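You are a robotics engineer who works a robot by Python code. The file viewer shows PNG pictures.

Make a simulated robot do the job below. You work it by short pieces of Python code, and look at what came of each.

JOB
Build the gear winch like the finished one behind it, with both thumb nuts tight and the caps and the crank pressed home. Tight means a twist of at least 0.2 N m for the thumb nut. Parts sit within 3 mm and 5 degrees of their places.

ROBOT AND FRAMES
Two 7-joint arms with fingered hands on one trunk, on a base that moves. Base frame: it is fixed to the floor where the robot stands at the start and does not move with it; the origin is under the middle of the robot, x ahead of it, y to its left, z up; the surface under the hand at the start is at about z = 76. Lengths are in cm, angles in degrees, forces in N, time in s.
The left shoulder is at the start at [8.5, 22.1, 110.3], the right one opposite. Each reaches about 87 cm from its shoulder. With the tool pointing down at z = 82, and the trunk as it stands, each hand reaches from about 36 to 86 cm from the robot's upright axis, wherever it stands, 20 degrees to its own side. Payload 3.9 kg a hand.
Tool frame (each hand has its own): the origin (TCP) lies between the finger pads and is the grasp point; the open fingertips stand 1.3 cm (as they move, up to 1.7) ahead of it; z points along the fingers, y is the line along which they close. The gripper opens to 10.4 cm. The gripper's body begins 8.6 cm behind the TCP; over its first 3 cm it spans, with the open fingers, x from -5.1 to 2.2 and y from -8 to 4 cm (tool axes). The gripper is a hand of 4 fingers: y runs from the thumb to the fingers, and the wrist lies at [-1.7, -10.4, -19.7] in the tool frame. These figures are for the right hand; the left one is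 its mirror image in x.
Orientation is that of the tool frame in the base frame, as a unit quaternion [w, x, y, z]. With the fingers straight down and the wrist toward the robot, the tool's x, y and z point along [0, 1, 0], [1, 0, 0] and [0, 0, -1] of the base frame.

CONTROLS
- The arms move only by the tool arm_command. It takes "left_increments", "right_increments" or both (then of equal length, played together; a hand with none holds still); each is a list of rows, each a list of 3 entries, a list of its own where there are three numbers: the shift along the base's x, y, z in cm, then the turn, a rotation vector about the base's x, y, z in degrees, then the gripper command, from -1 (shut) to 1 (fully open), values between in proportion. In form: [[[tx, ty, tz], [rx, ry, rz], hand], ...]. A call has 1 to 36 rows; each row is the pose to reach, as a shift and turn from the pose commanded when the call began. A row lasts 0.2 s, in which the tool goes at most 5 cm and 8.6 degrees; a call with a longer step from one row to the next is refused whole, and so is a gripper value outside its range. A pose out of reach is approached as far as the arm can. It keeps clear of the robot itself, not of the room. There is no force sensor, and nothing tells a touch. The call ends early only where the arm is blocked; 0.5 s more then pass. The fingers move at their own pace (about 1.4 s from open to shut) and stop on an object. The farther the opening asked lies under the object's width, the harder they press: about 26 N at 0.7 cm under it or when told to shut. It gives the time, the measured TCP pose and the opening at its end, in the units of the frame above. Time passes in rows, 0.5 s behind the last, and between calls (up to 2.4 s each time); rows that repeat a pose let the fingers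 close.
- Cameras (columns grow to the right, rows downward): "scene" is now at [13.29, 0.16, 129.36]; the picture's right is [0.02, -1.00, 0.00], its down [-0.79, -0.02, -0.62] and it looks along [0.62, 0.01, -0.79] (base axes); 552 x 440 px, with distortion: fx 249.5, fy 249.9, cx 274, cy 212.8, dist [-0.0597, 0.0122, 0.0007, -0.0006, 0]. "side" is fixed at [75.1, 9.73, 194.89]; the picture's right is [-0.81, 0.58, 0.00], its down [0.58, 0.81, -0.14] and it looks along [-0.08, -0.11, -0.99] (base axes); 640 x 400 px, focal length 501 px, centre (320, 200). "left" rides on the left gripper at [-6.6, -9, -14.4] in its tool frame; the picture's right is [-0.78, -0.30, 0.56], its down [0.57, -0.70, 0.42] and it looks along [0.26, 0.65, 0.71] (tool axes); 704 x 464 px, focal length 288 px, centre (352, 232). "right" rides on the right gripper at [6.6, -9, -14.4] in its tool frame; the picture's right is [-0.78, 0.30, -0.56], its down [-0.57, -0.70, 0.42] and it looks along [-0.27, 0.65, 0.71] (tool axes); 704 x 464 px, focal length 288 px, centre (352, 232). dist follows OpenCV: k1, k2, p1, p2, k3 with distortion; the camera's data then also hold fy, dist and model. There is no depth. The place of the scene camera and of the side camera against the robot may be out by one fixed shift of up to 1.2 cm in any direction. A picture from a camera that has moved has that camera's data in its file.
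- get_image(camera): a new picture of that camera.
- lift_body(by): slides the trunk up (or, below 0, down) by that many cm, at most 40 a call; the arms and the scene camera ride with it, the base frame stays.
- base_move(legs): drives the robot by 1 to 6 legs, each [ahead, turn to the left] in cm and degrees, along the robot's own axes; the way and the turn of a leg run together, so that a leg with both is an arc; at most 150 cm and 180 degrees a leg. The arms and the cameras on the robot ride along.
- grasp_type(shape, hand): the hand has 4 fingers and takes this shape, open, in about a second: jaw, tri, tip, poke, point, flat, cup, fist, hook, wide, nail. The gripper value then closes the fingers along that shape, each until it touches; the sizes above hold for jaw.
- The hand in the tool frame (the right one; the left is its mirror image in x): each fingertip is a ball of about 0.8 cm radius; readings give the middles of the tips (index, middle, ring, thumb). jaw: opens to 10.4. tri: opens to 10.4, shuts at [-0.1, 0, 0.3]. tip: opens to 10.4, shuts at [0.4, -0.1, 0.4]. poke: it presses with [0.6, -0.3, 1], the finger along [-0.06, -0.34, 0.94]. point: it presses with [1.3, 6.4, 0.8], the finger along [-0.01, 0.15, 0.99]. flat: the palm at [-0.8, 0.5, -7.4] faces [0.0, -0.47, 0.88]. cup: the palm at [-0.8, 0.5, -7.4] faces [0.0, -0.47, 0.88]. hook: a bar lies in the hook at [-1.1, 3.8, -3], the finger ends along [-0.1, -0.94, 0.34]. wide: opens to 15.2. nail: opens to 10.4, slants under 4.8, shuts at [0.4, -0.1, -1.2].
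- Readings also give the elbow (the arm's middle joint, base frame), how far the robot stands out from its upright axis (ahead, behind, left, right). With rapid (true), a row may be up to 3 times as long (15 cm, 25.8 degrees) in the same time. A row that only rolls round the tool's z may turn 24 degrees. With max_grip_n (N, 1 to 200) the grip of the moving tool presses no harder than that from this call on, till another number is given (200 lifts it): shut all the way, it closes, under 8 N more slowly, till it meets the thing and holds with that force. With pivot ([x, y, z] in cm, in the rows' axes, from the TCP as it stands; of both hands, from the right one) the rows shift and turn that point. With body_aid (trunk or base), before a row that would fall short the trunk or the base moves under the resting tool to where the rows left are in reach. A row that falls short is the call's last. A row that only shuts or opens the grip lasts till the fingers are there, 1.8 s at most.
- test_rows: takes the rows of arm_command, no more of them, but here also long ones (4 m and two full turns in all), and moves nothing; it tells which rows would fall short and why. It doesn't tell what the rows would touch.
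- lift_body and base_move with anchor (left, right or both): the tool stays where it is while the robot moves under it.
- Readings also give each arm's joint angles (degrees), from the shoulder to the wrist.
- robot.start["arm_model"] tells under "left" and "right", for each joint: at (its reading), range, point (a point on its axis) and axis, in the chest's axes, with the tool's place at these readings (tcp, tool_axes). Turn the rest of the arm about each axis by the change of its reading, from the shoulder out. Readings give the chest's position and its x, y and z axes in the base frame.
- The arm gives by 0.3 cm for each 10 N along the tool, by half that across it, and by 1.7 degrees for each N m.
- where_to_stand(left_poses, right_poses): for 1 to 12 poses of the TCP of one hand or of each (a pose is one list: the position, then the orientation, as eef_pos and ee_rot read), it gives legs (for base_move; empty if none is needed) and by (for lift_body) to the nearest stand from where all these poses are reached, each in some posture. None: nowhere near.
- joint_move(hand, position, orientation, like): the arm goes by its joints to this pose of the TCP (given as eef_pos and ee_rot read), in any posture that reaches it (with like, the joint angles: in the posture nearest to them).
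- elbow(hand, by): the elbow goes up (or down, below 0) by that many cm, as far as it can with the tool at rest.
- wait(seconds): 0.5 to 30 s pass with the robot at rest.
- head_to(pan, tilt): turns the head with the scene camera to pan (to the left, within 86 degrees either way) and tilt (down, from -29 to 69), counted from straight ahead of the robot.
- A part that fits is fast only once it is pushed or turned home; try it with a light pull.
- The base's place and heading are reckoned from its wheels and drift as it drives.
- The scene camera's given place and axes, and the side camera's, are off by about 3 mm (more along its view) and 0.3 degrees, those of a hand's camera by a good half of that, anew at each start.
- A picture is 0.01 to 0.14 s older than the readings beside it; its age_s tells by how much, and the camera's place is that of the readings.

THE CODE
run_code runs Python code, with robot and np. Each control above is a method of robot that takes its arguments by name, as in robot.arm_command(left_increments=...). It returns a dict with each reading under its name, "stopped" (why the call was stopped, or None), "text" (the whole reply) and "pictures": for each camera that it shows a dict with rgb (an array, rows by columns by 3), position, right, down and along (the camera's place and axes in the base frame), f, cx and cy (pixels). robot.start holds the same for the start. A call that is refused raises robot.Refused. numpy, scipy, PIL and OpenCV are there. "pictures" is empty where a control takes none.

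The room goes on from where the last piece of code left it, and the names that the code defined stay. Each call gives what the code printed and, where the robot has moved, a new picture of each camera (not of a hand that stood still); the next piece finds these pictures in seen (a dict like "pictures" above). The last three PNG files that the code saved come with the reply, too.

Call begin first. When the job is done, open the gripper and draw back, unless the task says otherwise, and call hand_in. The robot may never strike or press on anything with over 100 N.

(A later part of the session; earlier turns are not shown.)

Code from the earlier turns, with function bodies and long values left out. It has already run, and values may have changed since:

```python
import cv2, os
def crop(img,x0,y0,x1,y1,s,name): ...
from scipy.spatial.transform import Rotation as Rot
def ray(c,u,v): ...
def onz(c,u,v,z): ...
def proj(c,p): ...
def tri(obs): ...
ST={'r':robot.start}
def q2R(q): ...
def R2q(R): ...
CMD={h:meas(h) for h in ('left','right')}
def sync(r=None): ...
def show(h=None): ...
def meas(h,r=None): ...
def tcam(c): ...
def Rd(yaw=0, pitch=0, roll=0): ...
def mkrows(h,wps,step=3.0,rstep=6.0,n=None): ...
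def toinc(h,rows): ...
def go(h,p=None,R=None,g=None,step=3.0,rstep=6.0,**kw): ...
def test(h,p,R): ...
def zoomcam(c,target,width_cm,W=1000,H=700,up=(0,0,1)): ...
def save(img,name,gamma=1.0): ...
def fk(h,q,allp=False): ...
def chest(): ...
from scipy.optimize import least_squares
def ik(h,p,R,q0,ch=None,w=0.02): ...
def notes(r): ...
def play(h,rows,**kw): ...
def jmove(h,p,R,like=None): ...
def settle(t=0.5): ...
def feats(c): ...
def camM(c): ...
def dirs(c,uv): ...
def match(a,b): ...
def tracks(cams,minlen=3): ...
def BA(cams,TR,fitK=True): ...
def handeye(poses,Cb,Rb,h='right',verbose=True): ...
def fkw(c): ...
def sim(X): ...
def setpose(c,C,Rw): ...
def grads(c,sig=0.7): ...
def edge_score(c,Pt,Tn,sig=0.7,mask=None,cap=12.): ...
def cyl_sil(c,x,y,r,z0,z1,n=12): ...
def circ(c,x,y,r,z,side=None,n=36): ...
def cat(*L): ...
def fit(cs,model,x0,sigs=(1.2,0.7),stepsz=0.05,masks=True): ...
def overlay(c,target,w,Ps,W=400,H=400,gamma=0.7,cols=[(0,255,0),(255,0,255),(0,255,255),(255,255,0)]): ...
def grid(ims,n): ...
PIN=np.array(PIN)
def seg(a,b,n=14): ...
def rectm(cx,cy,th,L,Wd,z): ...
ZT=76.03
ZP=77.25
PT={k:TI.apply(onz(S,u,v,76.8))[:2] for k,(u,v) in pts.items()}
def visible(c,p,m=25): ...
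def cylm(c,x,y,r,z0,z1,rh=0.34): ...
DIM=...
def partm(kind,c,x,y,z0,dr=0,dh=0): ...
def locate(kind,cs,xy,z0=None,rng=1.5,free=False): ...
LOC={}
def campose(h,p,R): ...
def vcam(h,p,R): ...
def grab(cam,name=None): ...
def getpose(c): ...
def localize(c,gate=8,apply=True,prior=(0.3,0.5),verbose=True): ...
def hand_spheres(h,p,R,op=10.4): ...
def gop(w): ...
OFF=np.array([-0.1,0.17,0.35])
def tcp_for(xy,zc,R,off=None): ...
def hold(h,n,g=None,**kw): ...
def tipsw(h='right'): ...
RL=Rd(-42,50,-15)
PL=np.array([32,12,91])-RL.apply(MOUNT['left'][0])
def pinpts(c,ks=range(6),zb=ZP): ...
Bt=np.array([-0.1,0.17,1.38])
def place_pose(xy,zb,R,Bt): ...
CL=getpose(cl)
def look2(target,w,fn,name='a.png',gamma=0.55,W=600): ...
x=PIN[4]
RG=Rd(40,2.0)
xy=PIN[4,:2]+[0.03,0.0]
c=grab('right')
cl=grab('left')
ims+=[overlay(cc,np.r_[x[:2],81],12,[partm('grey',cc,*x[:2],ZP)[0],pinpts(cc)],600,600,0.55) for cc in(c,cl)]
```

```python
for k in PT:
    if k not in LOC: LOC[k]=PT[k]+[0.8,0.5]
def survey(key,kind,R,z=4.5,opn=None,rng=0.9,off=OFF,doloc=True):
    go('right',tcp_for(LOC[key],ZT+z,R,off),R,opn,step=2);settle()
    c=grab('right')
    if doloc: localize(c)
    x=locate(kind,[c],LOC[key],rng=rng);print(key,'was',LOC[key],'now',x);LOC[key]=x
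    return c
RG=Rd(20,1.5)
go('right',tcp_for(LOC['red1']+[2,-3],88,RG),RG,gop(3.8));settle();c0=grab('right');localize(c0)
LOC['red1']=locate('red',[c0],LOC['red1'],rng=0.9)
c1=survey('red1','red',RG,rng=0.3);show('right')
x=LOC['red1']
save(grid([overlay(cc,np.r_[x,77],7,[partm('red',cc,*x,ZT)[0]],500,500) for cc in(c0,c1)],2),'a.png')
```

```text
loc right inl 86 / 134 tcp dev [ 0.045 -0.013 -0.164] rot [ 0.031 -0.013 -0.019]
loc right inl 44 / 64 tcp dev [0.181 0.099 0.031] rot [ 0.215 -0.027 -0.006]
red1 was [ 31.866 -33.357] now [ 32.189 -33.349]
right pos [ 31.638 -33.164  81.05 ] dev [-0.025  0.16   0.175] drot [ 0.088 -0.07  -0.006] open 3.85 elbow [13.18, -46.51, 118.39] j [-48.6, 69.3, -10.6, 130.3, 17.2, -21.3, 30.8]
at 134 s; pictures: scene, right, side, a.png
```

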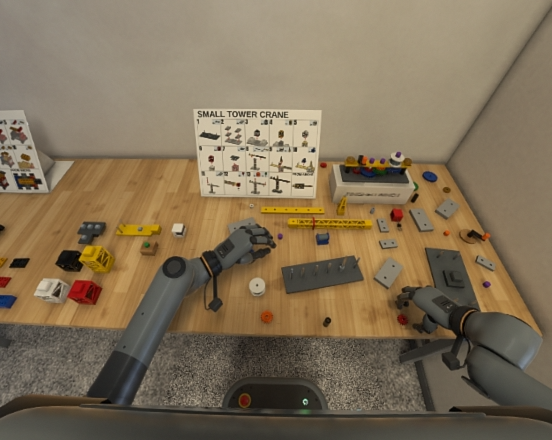

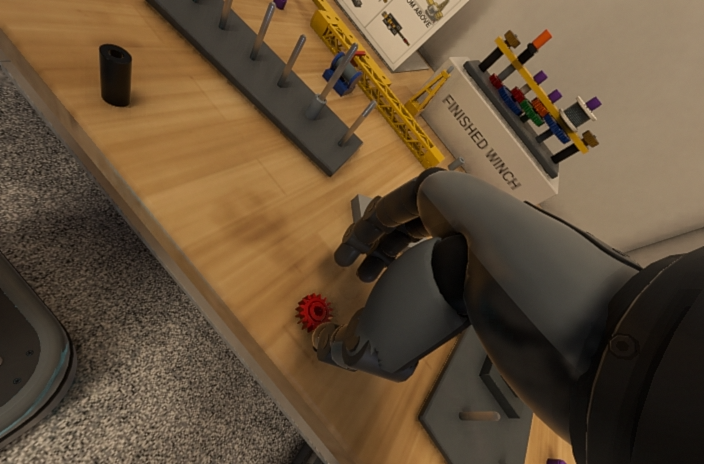

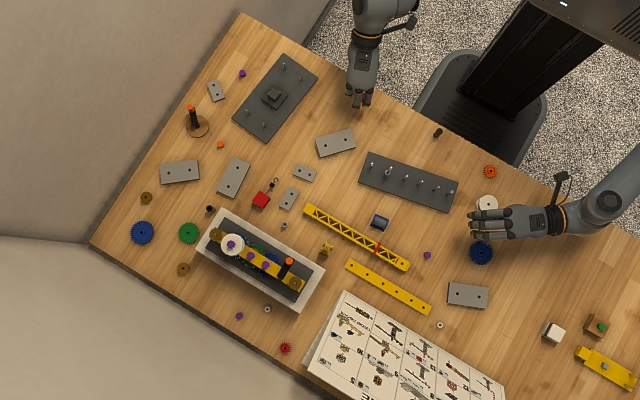

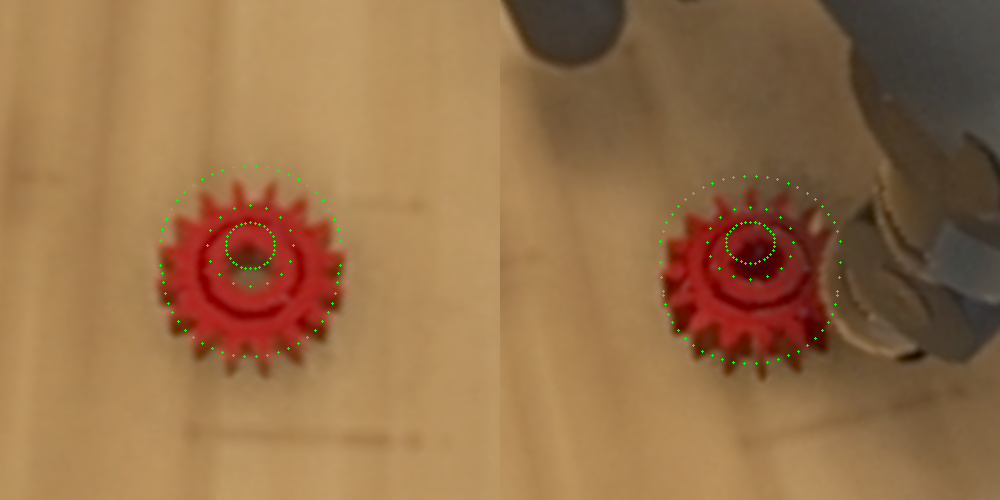

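```python
def colmask(rgb,kind):
    r,g,b=[rgb[...,i].astype(np.float32)+3 for i in range(3)]
    if kind=='red': return (r/g>1.85)&(r>35)
    if kind=='orange': return (r/g>1.62)&(r>50)&(r/b>2.6)
    if kind=='blue': return (b/r>1.05)&(b/g>1.15)
    if kind=='green': return (g/r>1.15)&(g/b>1.15)
    if kind=='cap': return (b/g>1.12)&(r/g>1.15)
    if kind=='nut': return (r/b>2.9)&(r/g<1.7)
ROUT={'red':1.33,'orange':1.63,'green':2.53,'blue':2.83,'cap':0.75,'nut':1.4}
def hullpts(c,kind,target,w):
    z=zoomcam(c,target,w,400,400);m=colmask(z['rgb'],kind).astype(np.uint8)
    n,lab,stt,cen=cv2.connectedComponentsWithStats(m)
    if n<2: return z,None
    k=1+np.argmax(stt[1:,4]);keep=[j for j in range(1,n) if stt[j,4]>0.12*stt[k,4]]
    yy,xx=np.nonzero(np.isin(lab,keep));return z,np.c_[xx,yy].astype(float)
TH=np.linspace(0,2*np.pi,72,endpoint=False);DR=np.c_[np.cos(TH),np.sin(TH)]
def ringw(B,n,r,h):
    n=np.array(n,float)/np.linalg.norm(n);u=np.cross(n,[0,1,0]);u/=np.linalg.norm(u);v=np.cross(n,u)
    return np.array(B)+n*h+r*(DR[:,:1]*u+DR[:,1:]*v)
def locate_col(kind,cs,xy,z0=None,free_z=False,w=None,verbose=True):
    z0=ZT if z0 is None else z0; r0=ROUT[kind];h=DIM[kind][1];hb=0.4 if kind=='nut' else 0
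    D=[hullpts(c,kind,np.r_[xy[:2],z0+0.5],w or 2*r0+4) for c in cs];D=[(z,(q@DR.T).max(0)) for z,q in D if q is not None]
    def f(x):
        o=[]
        for z,hs in D:
            B=np.r_[x[:2],z0+(x[3] if free_z else 0)];pp=proj(z,np.vstack([ringw(B,[0,0,1],r0+x[2],hb),ringw(B,[0,0,1],r0+x[2],h)]))
            o.append((hs-(pp@DR.T).max(0))*np.linalg.norm(B-z['position'])/z['f'])
        return np.r_[np.concatenate(o),x[2]*3,x[3]*0.1]
    x=np.r_[xy[:2],0,0]
    for sc in(0.5,0.1,0.04): x=least_squares(f,x,loss='cauchy',f_scale=sc).x
    e=f(x)[:-2]
    if verbose: print('col fit',x,'inl',np.mean(abs(e)<0.07).round(2))
    return x
for cc in([c0],[c1],[c0,c1]): x=locate_col('red',cc,LOC['red1'])
LOC['red1']=x[:2]
save(grid([overlay(cc,np.r_[x[:2],77],7,[partm('red',cc,*x[:2],ZT)[0]],500,500) for cc in(c0,c1)],2),'a.png')
```

```text
col fit [ 31.953 -33.36   -0.036   0.   ] inl 1.0
col fit [ 31.96 -33.34  -0.05   0.  ] inl 0.93
col fit [ 31.955 -33.354  -0.04    0.   ] inl 0.94
at 134 s; pictures: a.png
```

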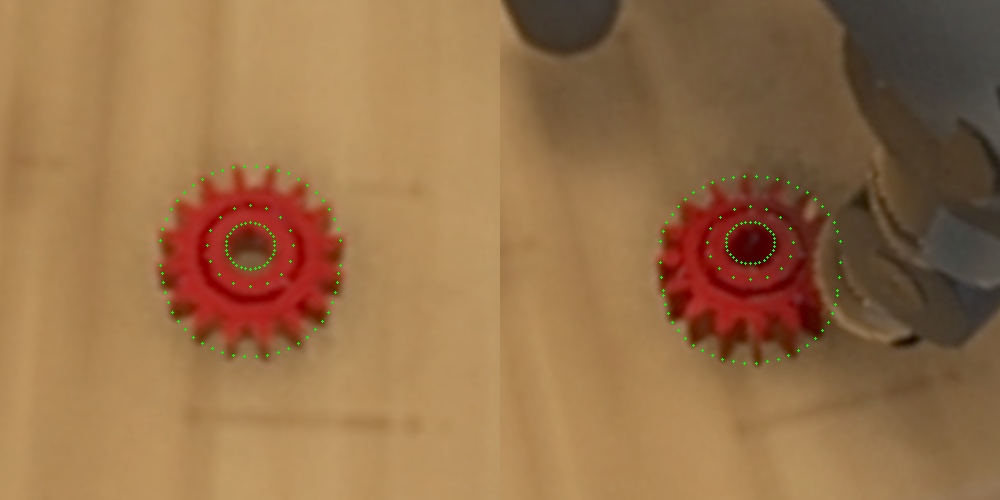

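```python
def goc(p,R,step=0.8,tol=0.05,n=1,g=None):
    p=np.array(p,float);go('right',p,R,g,step=step)
    for i in range(n):
        c=grab('right');o=localize(c)
        if o is None: return c
        d=o[0]-p
        if np.linalg.norm(d)<tol or np.linalg.norm(d)>0.6: return c
        go('right',CMD['right'][0]-d*0.9,R)
    c=grab('right');localize(c);return c
OFFG=np.array([-0.1,0.1,0.35])
go('right',tcp_for(LOC['red1'],ZT+2.5,RG,OFFG))
c0=goc(tcp_for(LOC['red1'],ZT+0.9,RG,OFFG),RG,step=0.5)
r=hold('right',2,-1,max_grip_n=6); print(r['right_opening'],r['right_fingertips'])
c1=grab('right');localize(c1)
go('right',CMD['right'][0]+[0,0,2.4],step=0.8);print(ST['r']['right_fingertips'])
c2=grab('right');localize(c2)
x=LOC['red1']
save(grid([overlay(cc,np.r_[x[:2],77+dz],7,[partm('red',cc,*x[:2],ZT+dz)[0]],450,450) for cc,dz in((c0,0),(c1,0),(c2,2.4))],3),'a.png')
```

```text
loc right inl 18 / 30 tcp dev [0.187 0.033 0.02 ] rot [0.273 0.031 0.007]
loc right inl 19 / 29 tcp dev [0.364 0.111 0.011] rot [ 0.242 -0.046 -0.009]
1.36 [[0.83, 0.93, 0.38], [-1.15, 1.39, 0.33], [-2.96, -0.68, -6.07], [0.0, -1.98, 0.36]]
loc right inl 16 / 27 tcp dev [ 0.239  0.106 -0.001] rot [0.206 0.125 0.002]
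[[0.83, 0.93, 0.38], [-1.15, 1.39, 0.33], [-3.03, -0.51, -6.18], [-0.06, -1.9, 0.28]]
loc right inl 28 / 47 tcp dev [ 0.253  0.052 -0.118] rot [ 0.253 -0.028 -0.018]
at 140 s; pictures: scene, right, side, a.png
```

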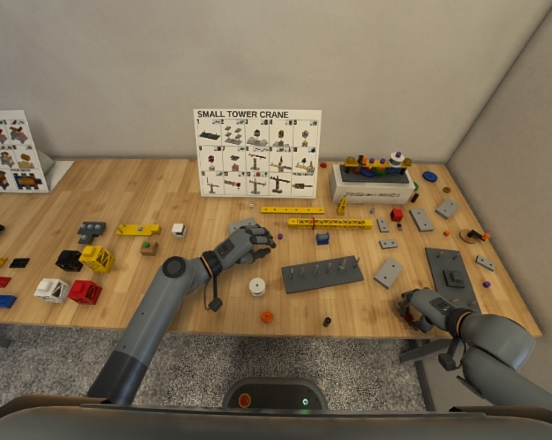

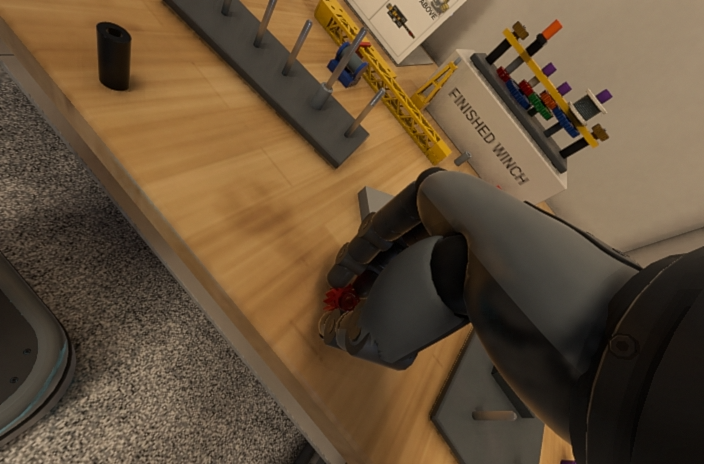

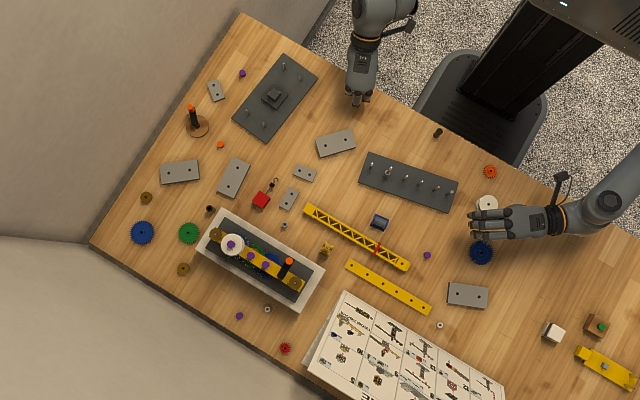

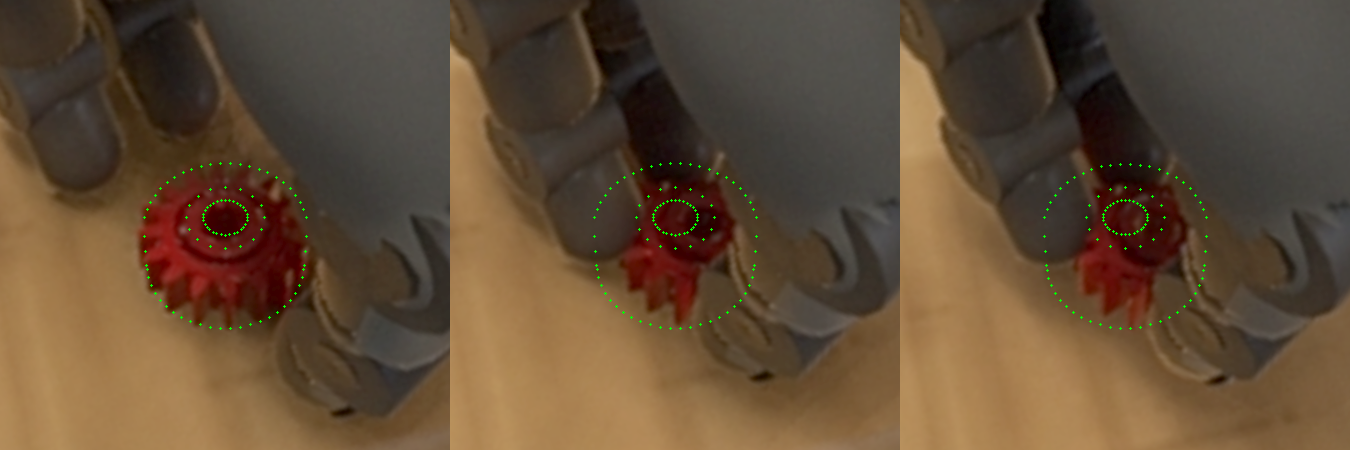

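```python
def circum(t):
    t=np.array(t)[[0,1,3]];A=2*(t[1:,:2]-t[0,:2]);b=(t[1:,:2]**2).sum(1)-(t[0,:2]**2).sum();x=np.linalg.solve(A,b);return x,np.linalg.norm(t[0,:2]-x)
print(circum(ST['r']['right_fingertips']))
Bt=np.array([-0.47,-0.24,1.25])
go('right',CMD['right'][0]+[0,0,9],step=2)
RG=Rd(40,1.5)
go('right',place_pose(PIN[1],88,RG,Bt),RG,step=2.5)
go('right',place_pose(PIN[1],PIN[1,2]+0.8,RG,Bt),RG,step=1.5);settle();show('right');print(ST['r']['right_fingertips'],circum(ST['r']['right_fingertips']))
x=PIN[1]
c,cl=look2(x+[0,0,1],7,lambda cc:[partm('red',cc,*x[:2],x[2]+0.8)[0],pinpts(cc)])
```

```text
(array([-0.479, -0.213]), np.float64(1.7380036735865712))
right pos [43.354 -6.625 84.74 ] dev [-0.009  0.1   -0.066] drot [0.09  0.072 0.063] open 1.42 elbow [30.64, -33.06, 105.44] j [13.6, 50.7, -55.4, 126.7, 18.9, -53.9, 32.1]
[[0.83, 0.93, 0.38], [-1.13, 1.3, 0.41], [-3.03, -0.51, -6.18], [-0.03, -1.92, 0.28]] (array([-0.408, -0.251]), np.float64(1.7110441776993246))
loc right inl 128 / 145 tcp dev [-0.06  -0.02  -0.028] rot [ 0.049  0.108 -0.019]
at 146 s; pictures: scene, right, side, a.png
```

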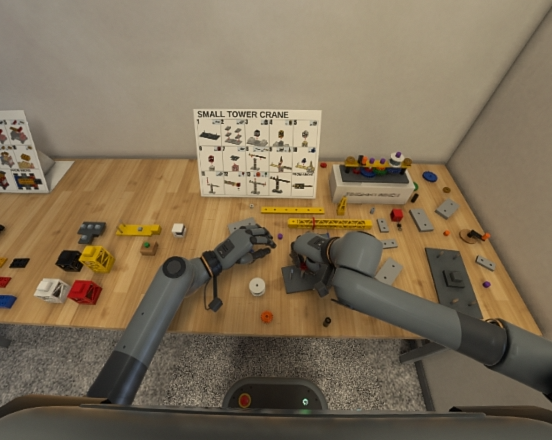

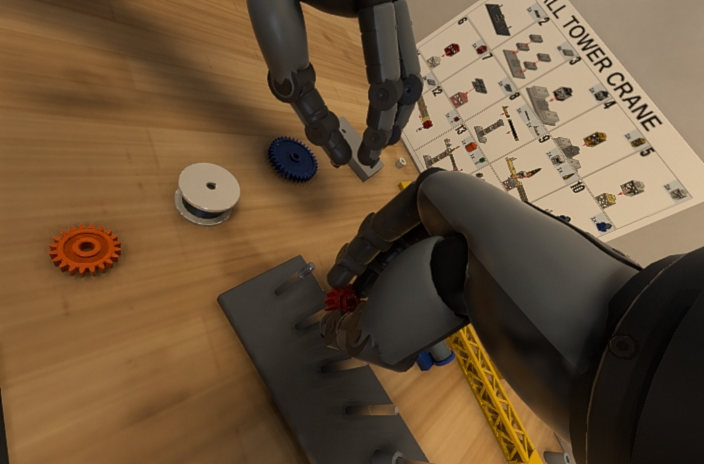

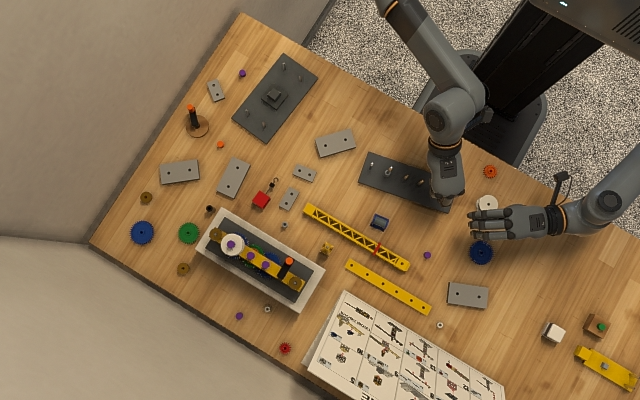

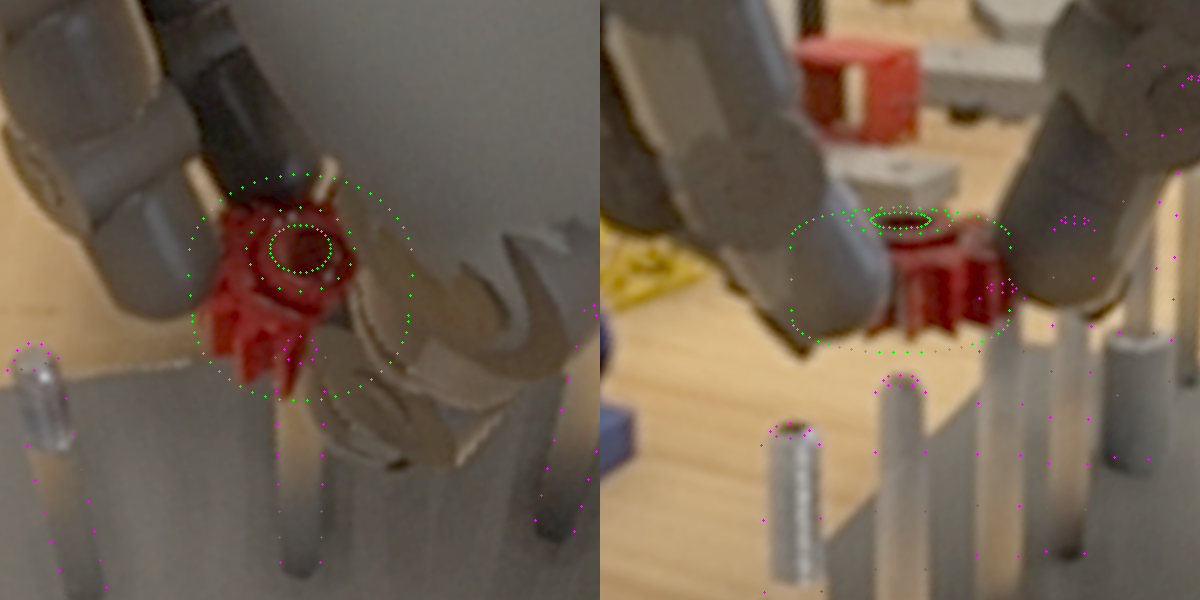

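```python
def steps(k,kind,dzs,R,Bt,adj=(0,0),w=6,name='a.png',step=0.25):
    x=PIN[k];ims=[]
    for dz in dzs:
        go('right',place_pose(x[:2]+adj,x[2]+dz,R,Bt),R,step=step);print(dz,ST['r']['right_fingertips'],circum(ST['r']['right_fingertips']))
        c=grab('right');localize(c);cl=grab('left');setpose(cl,*CL)
        ims+=[overlay(cc,x+[0,0,0.3+dz/2],w,[partm(kind,cc,*x[:2],x[2]+dz)[0],pinpts(cc)],400,400,0.55) for cc in(c,cl)]
    save(grid(ims[::2]+ims[1::2],len(dzs)),name)
steps(1,'red',(0.15,-0.3,-0.8),RG,Bt,adj=(0.03,0.02))
```

```text
0.15 [[0.83, 0.93, 0.38], [-1.13, 1.3, 0.41], [-3.03, -0.51, -6.18], [-0.03, -1.92, 0.28]] (array([-0.408, -0.251]), np.float64(1.7110441776993246))
loc right inl 115 / 136 tcp dev [-0.027 -0.072 -0.022] rot [0.047 0.079 0.016]
-0.3 [[0.83, 0.93, 0.38], [-1.13, 1.3, 0.41], [-3.03, -0.51, -6.18], [0.04, -1.88, 0.29]] (array([-0.406, -0.239]), np.float64(1.700707422106273))
loc right inl 119 / 143 tcp dev [-0.018 -0.036  0.089] rot [ 0.031  0.116 -0.012]
-0.8 [[0.83, 0.93, 0.38], [-1.13, 1.3, 0.41], [-3.03, -0.51, -6.18], [0.04, -1.88, 0.29]] (array([-0.406, -0.239]), np.float64(1.700707422106273))
loc right inl 136 / 160 tcp dev [-0.023 -0.01   0.037] rot [0.068 0.121 0.004]
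at 148 s; pictures: scene, right, side, a.png
```

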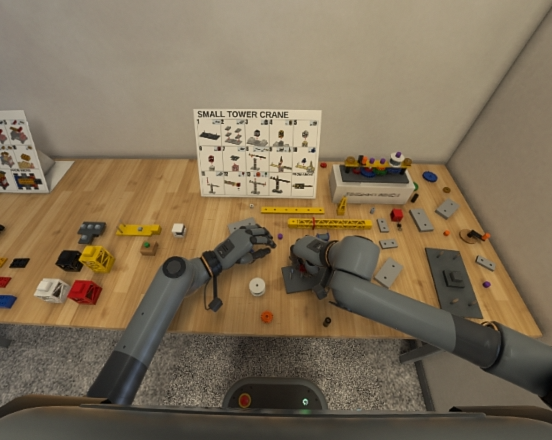

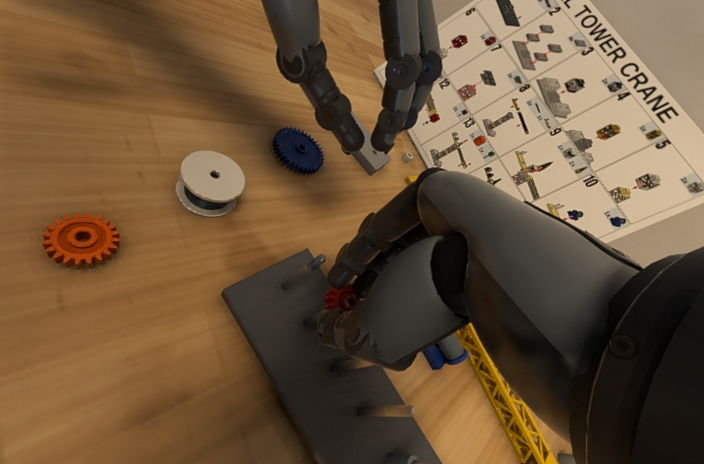

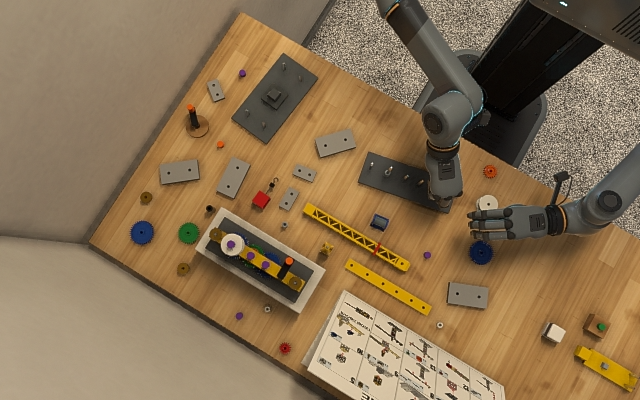

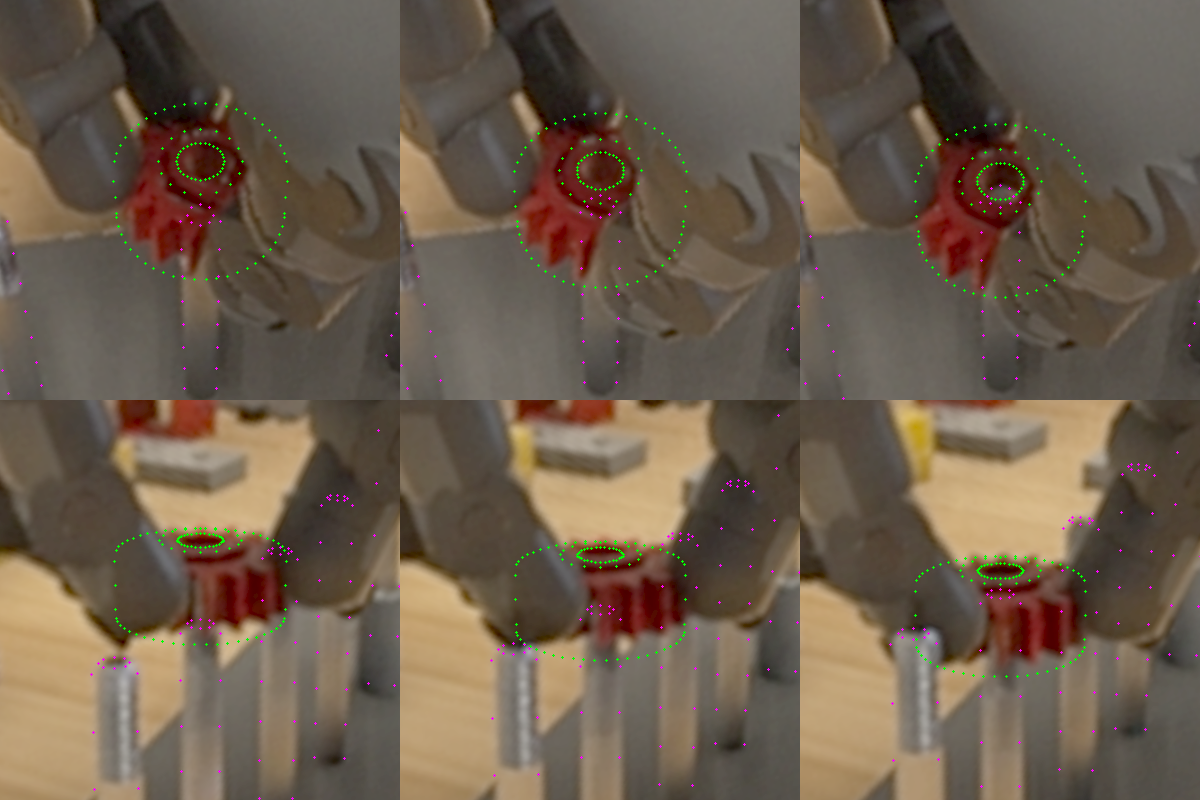

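```python
def finish(k,R,Bt,zb,opn,adj=(0,0),R2=None):
    x=PIN[k][:2]+adj
    if R2 is not None:
        z=(CMD['right'][0]+R.apply(Bt))[2]; rv=(R2*R.inv()).as_rotvec()
        play('right',mkrows('right',[(place_pose(x,z,Rot.from_rotvec(rv*t)*R,Bt),Rot.from_rotvec(rv*t)*R) for t in np.linspace(0,1,9)[1:]]));R=R2
    go('right',place_pose(x,zb,R,Bt),R,step=0.5)
    c=grab('right');localize(c);cl=grab('left');setpose(cl,*CL)
    hold('right',1,gop(opn));hold('right',2)
    go('right',np.r_[CMD['right'][0][:2],88.5],step=1.2)
    return c,cl
def check(k,kind,zb,pre=(),w=12):
    x=PIN[k]
    go('right',np.r_[x[:2]+[1.5,-6],90],Rd(35));settle()
    c=grab('right');localize(c);cl=grab('left');setpose(cl,*CL)
    save(grid([overlay(cc,np.r_[x[:2],80.5],w,[partm(kind,cc,*x[:2],zb)[0],pinpts(cc)],550,550,0.55) for cc in tuple(pre)+(c,cl)],2),'a.png');return c,cl
pre=finish(1,RG,Bt,ZP+1.7,3.3,adj=(0.03,0.02),R2=Rd(24,1.5))
c,cl=check(1,'red',ZP,pre)
```

```text
loc right inl 181 / 218 tcp dev [ 0.006 -0.034  0.105] rot [0.039 0.04  0.128]
loc right inl 183 / 220 tcp dev [-0.03  -0.065  0.004] rot [ 0.13   0.078 -0.262]
at 157 s; pictures: scene, right, side, a.png
```

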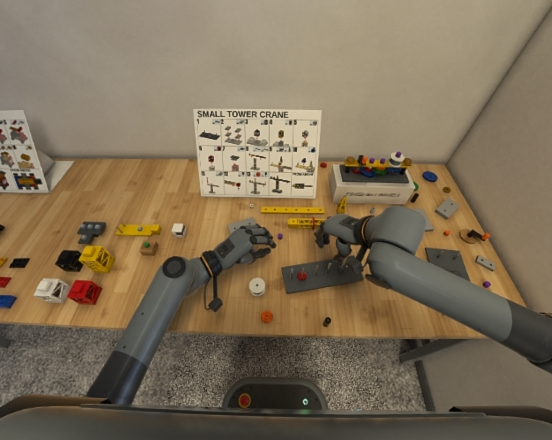

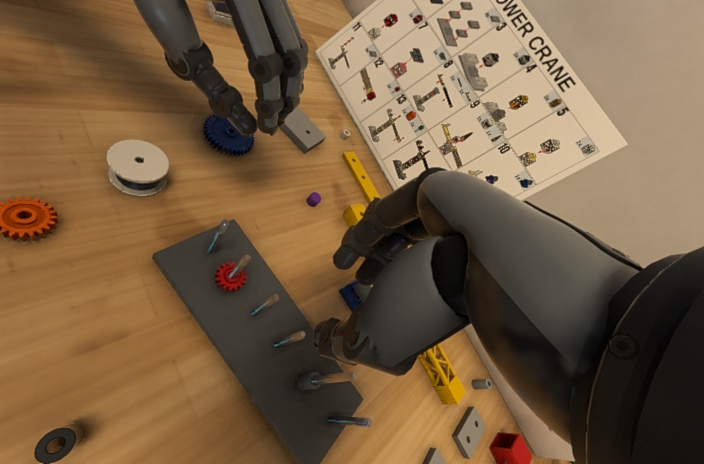

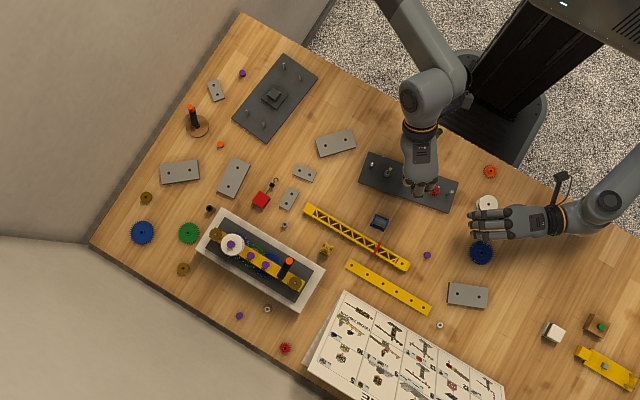

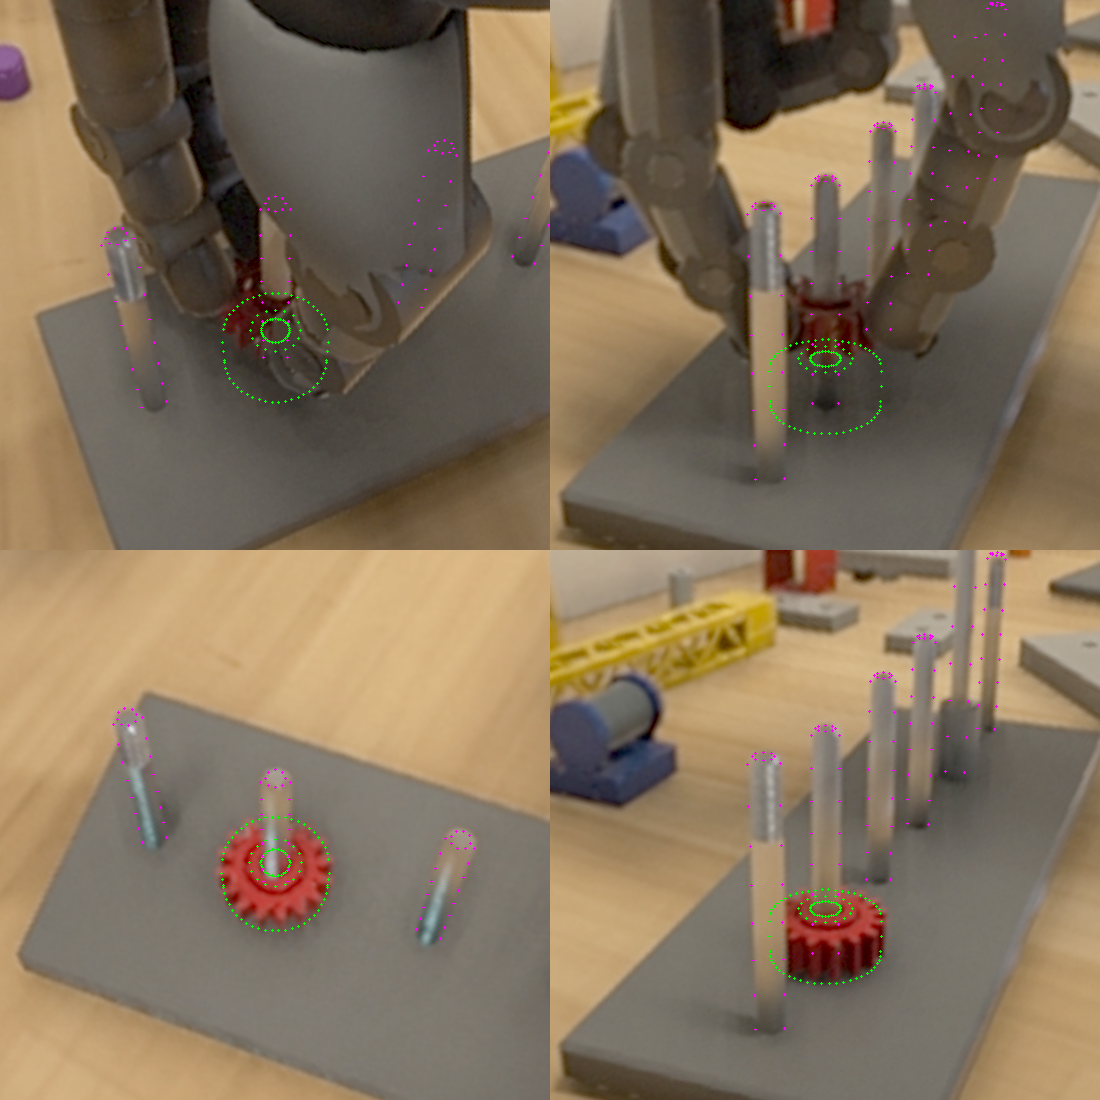

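```python
def left_away(): go('left',PL+[0,4,6],RL); go('left',[46,30,100],RL)
def left_in():
    global CL
    go('left',PL+[0,4,6],RL); go('left',PL,RL,step=1.5); settle()
    cl=grab('left'); setpose(cl,*CL); localize(cl,gate=6); CL=getpose(cl); return cl
PIN0=PIN.copy(); PCEN=PIN0[:,:2].mean(0)
def pins_at(x):
    Q=PIN0.copy();a=np.radians(x[2]);M=np.array([[np.cos(a),-np.sin(a)],[np.sin(a),np.cos(a)]]);Q[:,:2]=(PIN0[:,:2]-PCEN)@M.T+PCEN+x[:2];return Q
PX=np.zeros(3); LEV=np.array([0,1.2,0,0,2.4,0.])
def platem(c,x):
    Q=pins_at(x);L=[cyl_sil(c,*Q[k,:2],0.295,ZP+LEV[k]+0.3,Q[k,2]-0.3,12) for k in range(6)]
    return cat(*L)
def refit_plate(cs,apply=True):
    global PIN,PX
    x=fit(cs,platem,PX,stepsz=0.06); print('plate',x)
    if apply: PX=x;PIN=pins_at(x)
refit_plate([c],False);refit_plate([cl],False);refit_plate([c,cl])
left_away()
RG=Rd(30,0.8)
go('right',tcp_for(LOC['blue1']+[1,-3],88.5,RG),RG,gop(7));settle();c0=grab('right');localize(c0)
x=locate_col('blue',[c0],LOC['blue1']);print(LOC['blue1']);LOC['blue1']=x[:2]
OFFB=np.array([-0.1,0.05,0.37])
go('right',tcp_for(x,ZT+3,RG,OFFB),step=2)
c0=goc(tcp_for(x,ZT+0.88,RG,OFFB),RG,step=0.5)
r=hold('right',2,-1,max_grip_n=6); print(r['right_opening'],r['right_fingertips'],circum(r['right_fingertips']))
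c1=grab('right');localize(c1)
go('right',CMD['right'][0]+[0,0,2.4],step=0.8);print(ST['r']['right_fingertips'])
c2=grab('right');localize(c2)
save(grid([overlay(cc,np.r_[x[:2],77+dz],10,[partm('blue',cc,*x[:2],ZT+dz)[0]],450,450) for cc,dz in((c0,0),(c1,0),(c2,2.4))],3),'a.png')
```

```text
plate [ 0.056 -0.036 -0.035]
plate [ 0.039 -0.114 -0.038]
plate [ 0.013 -0.043  0.063]
loc right inl 50 / 70 tcp dev [-0.095 -0.089  0.017] rot [-0.103  0.217  0.08 ]
col fit [50.666  9.492 -0.135  0.   ] inl 0.58
[50.628  9.546]
loc right inl 63 / 96 tcp dev [-0.097 -0.132  0.241] rot [-0.128  0.407  0.293]
loc right inl 70 / 99 tcp dev [-0.139 -0.112  0.354] rot [-0.15   0.382  0.268]
5.58 [[1.0, 3.28, 0.47], [-1.04, 3.24, 0.43], [-2.99, -0.68, -5.39], [-0.01, -3.92, 0.28]] (array([ 0.049, -0.257]), np.float64(3.6630428893271487))
loc right inl 63 / 94 tcp dev [-0.135 -0.04   0.357] rot [-0.235  0.497  0.201]
[[0.89, 2.71, 0.37], [-1.11, 2.65, 0.38], [-2.92, -0.77, -5.89], [-0.13, -3.53, 0.34]]
loc right inl 66 / 89 tcp dev [-0.174 -0.119  0.086] rot [0.017 0.174 0.188]
at 168 s; pictures: scene, right, left, side, a.png
```

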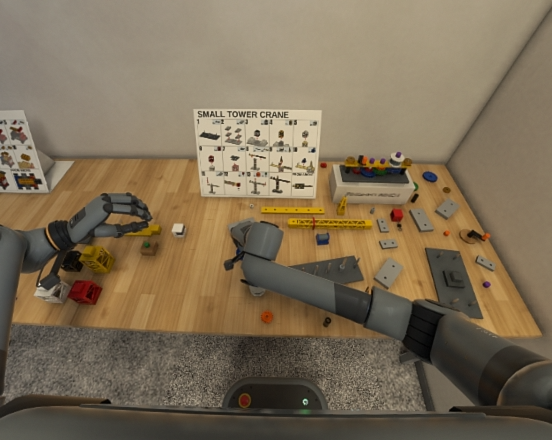

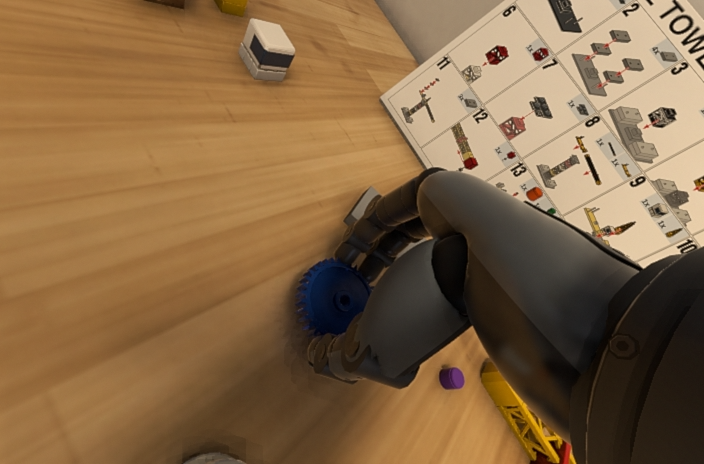

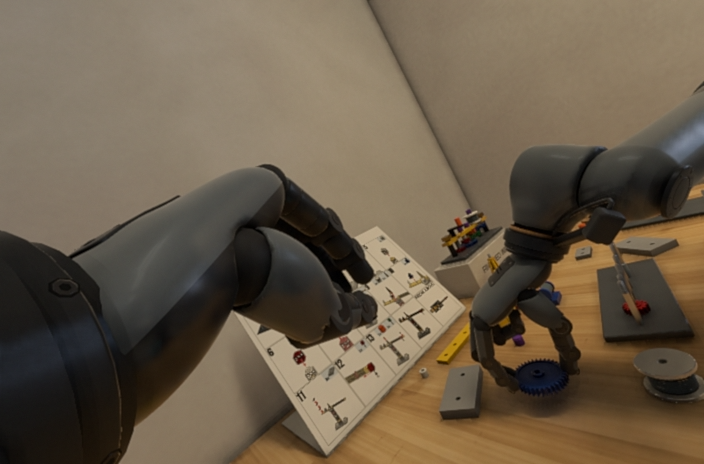

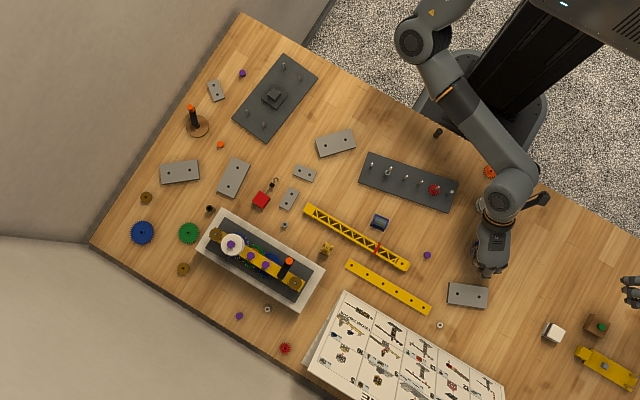

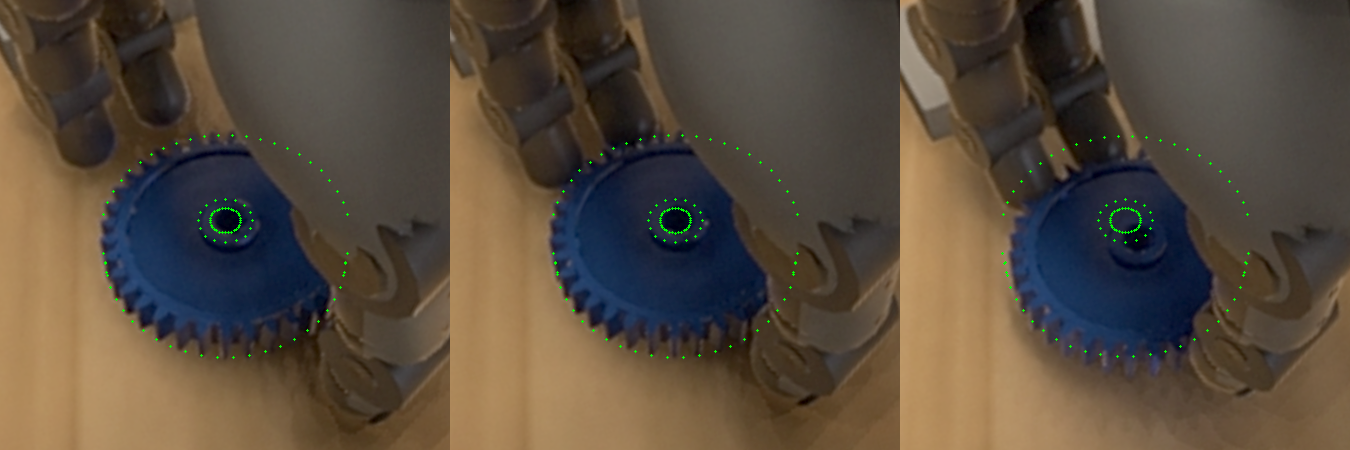

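```python
cl2=grab('left');localize(cl2,gate=10)
print(circum(ST['r']['right_fingertips']))
pc=CMD['right'][0]+RG.apply([-0.1,-0.35,1.4])
save(grid([overlay(cc,pc+[0,0,0.7],10,[partm('blue',cc,*pc)[0]],600,600,0.5) for cc in(c2,cl2)],2),'a.png')
```

```text
loc left inl 38 / 69 tcp dev [-0.006 -0.278  0.092] rot [-0.139 -0.139  0.091]
(array([-0.019, -0.345]), np.float64(3.187187815278134))
at 168 s; pictures: a.png
```

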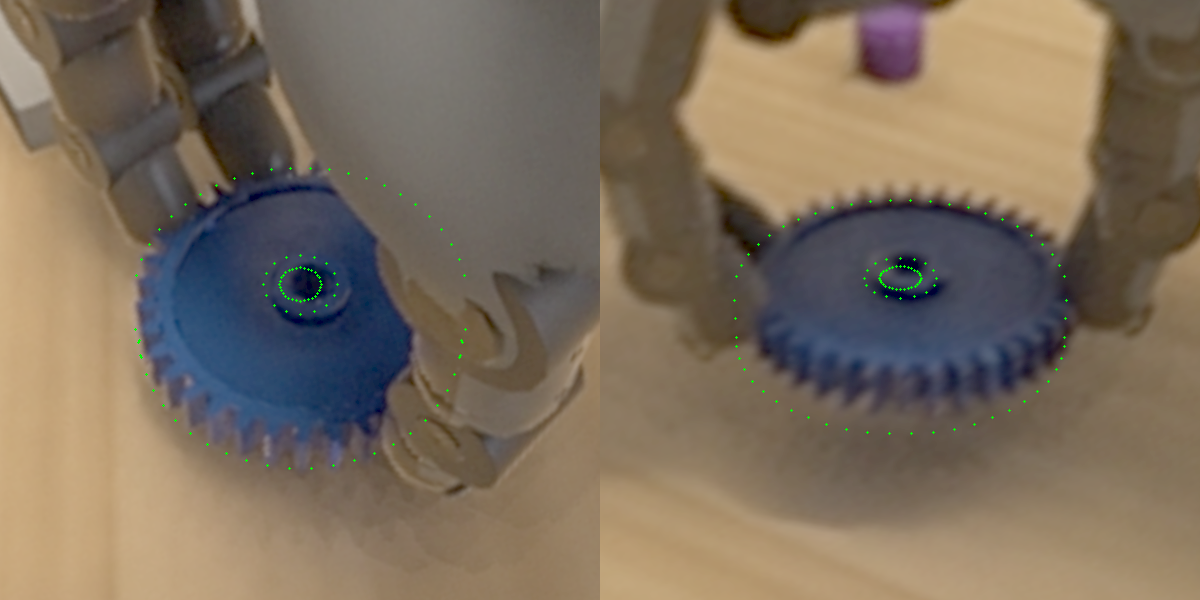

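```python
Bt=np.array([-0.18,-0.33,1.3])
go('right',CMD['right'][0]+[0,0,9],step=2)
RG=Rd(30,0.8)
go('right',place_pose(PIN[2],87.5,RG,Bt),RG,step=2.5)
def refine_cam(c,apply=True):
    C0,Rw0=getpose(c);t=dict(c);grads(c,1.2);grads(c,0.7);t=dict(c)
    def mod(cc,x):
        setpose(cc,C0,Rot.from_rotvec(np.radians(x[0]*Rw0.apply([0,0,0])+np.array([0,0,x[0]])))*Rw0);return platem(cc,PX)
    x=fit([t],mod,[0.],stepsz=0.1)
    if apply: setpose(c,C0,Rot.from_rotvec(np.radians([0,0,x[0]]))*Rw0)
    return x
CL0=CL
cl=left_in();print(CL[0]-CL0[0],np.degrees((CL[1]*CL0[1].inv()).as_rotvec()));print(refine_cam(cl));CL=getpose(cl)
go('right',place_pose(PIN[2],PIN[2,2]+1.0,RG,Bt),RG,step=1.5);settle();show('right');print(ST['r']['right_fingertips'],circum(ST['r']['right_fingertips']))
x=PIN[2]
c,cl=look2(x+[0,0,1],8,lambda cc:[partm('blue',cc,*x[:2],x[2]+1.0)[0],pinpts(cc)])
```

```text
loc left inl 21 / 32 tcp dev [-0.161 -0.017  0.11 ] rot [-0.086  0.042 -0.002]
[0.057 0.053 0.092] [-0.086  0.042 -0.002]
[-0.04]
right pos [ 44.329 -10.646  85.14 ] dev [-0.099  0.12   0.086] drot [0.034 0.148 0.192] open 4.34 elbow [28.99, -34.85, 105.45] j [8.0, 51.5, -49.2, 127.6, 16.0, -56.8, 36.9]
[[0.89, 2.71, 0.37], [-1.11, 2.65, 0.38], [-3.06, -0.51, -6.44], [-0.1, -3.6, 0.25]] (array([-0.018, -0.38 ]), np.float64(3.2208667469185444))
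loc right inl 203 / 233 tcp dev [-0.124  0.034  0.032] rot [-0.043  0.131  0.138]
at 177 s; pictures: scene, right, left, side, a.png
```

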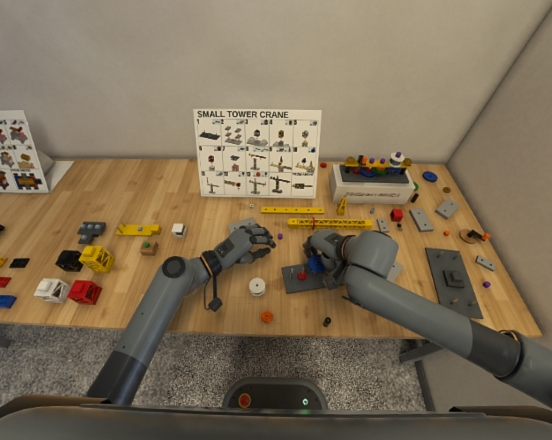

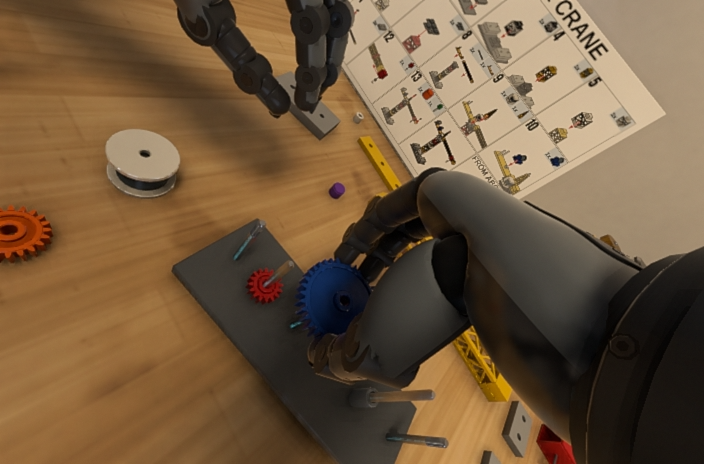

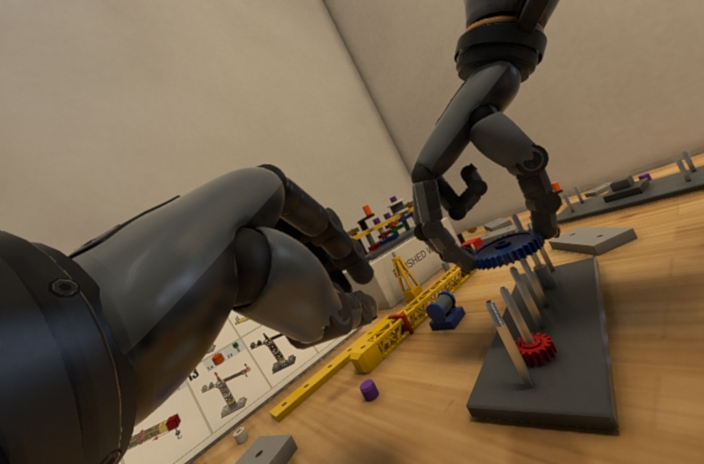

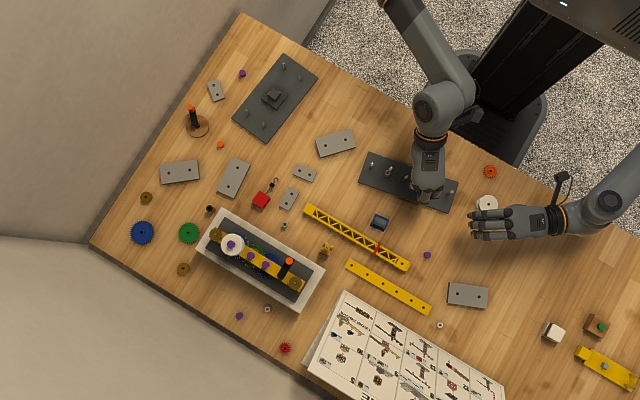

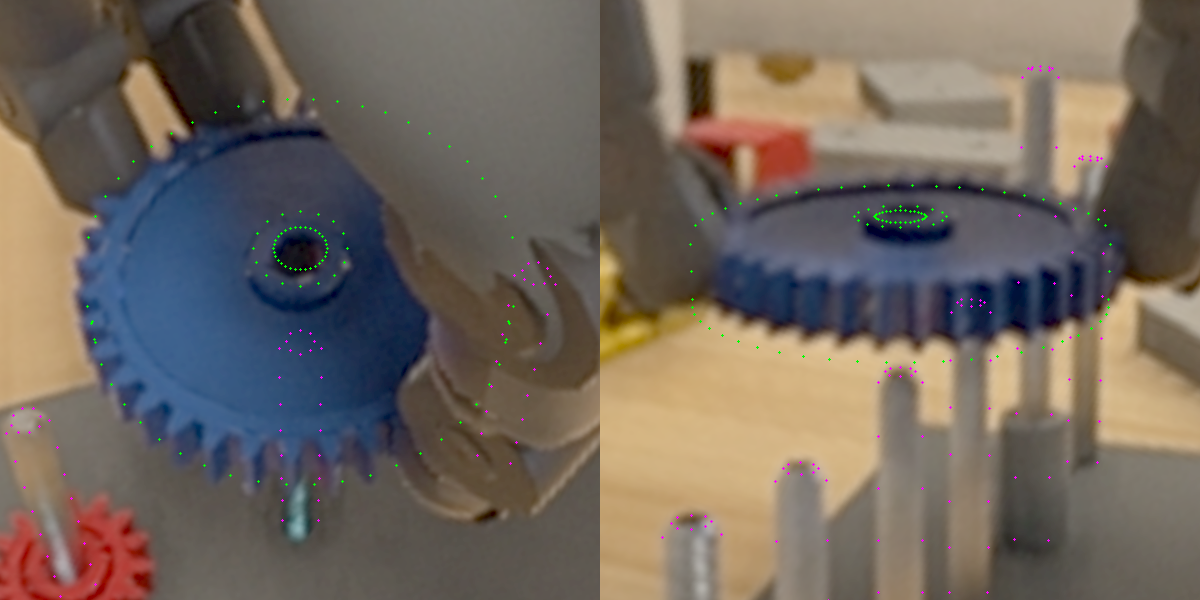

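```python
def click2(c,cl,target,w,uvr,uvl,W=600):
    p,e=tri([(zoomcam(c,target,w,W,W),*uvr),(zoomcam(cl,target,w,W,W),uvl[0]-W,uvl[1])]);print('pt',p,'res',e);return p
p=click2(c,cl,x+[0,0,1],8,(298,254),(907,213));print(p-PIN[2])
adj=(PIN[2]-p)[:2]
steps(2,'blue',(0.3,-0.3,-0.9),RG,Bt,adj=adj,w=7)
```

```text
pt [ 44.114 -11.031  84.963] res [array([-0.2, -0.4]), array([0.4, 0.2])]
[-0.135  0.047  2.213]
0.3 [[0.89, 2.71, 0.37], [-1.11, 2.65, 0.38], [-3.06, -0.51, -6.44], [-0.1, -3.6, 0.25]] (array([-0.018, -0.38 ]), np.float64(3.2208667469185444))
loc right inl 205 / 238 tcp dev [ 0.015 -0.042  0.046] rot [-0.103  0.204  0.138]
-0.3 [[0.89, 2.71, 0.37], [-1.11, 2.58, 0.38], [-3.06, -0.51, -6.44], [-0.09, -3.63, 0.35]] (array([ 0.089, -0.412]), np.float64(3.2230769273073694))
loc right inl 205 / 254 tcp dev [-0.014  0.031  0.079] rot [-0.003  0.118  0.176]
-0.9 [[0.89, 2.71, 0.37], [-1.11, 2.58, 0.38], [-3.06, -0.51, -6.44], [-0.07, -3.55, 0.36]] (array([ 0.086, -0.37 ]), np.float64(3.183511881916144))
loc right inl 204 / 255 tcp dev [-0.011  0.011  0.069] rot [-0.096  0.15   0.134]
at 180 s; pictures: scene, right, side, a.png
```

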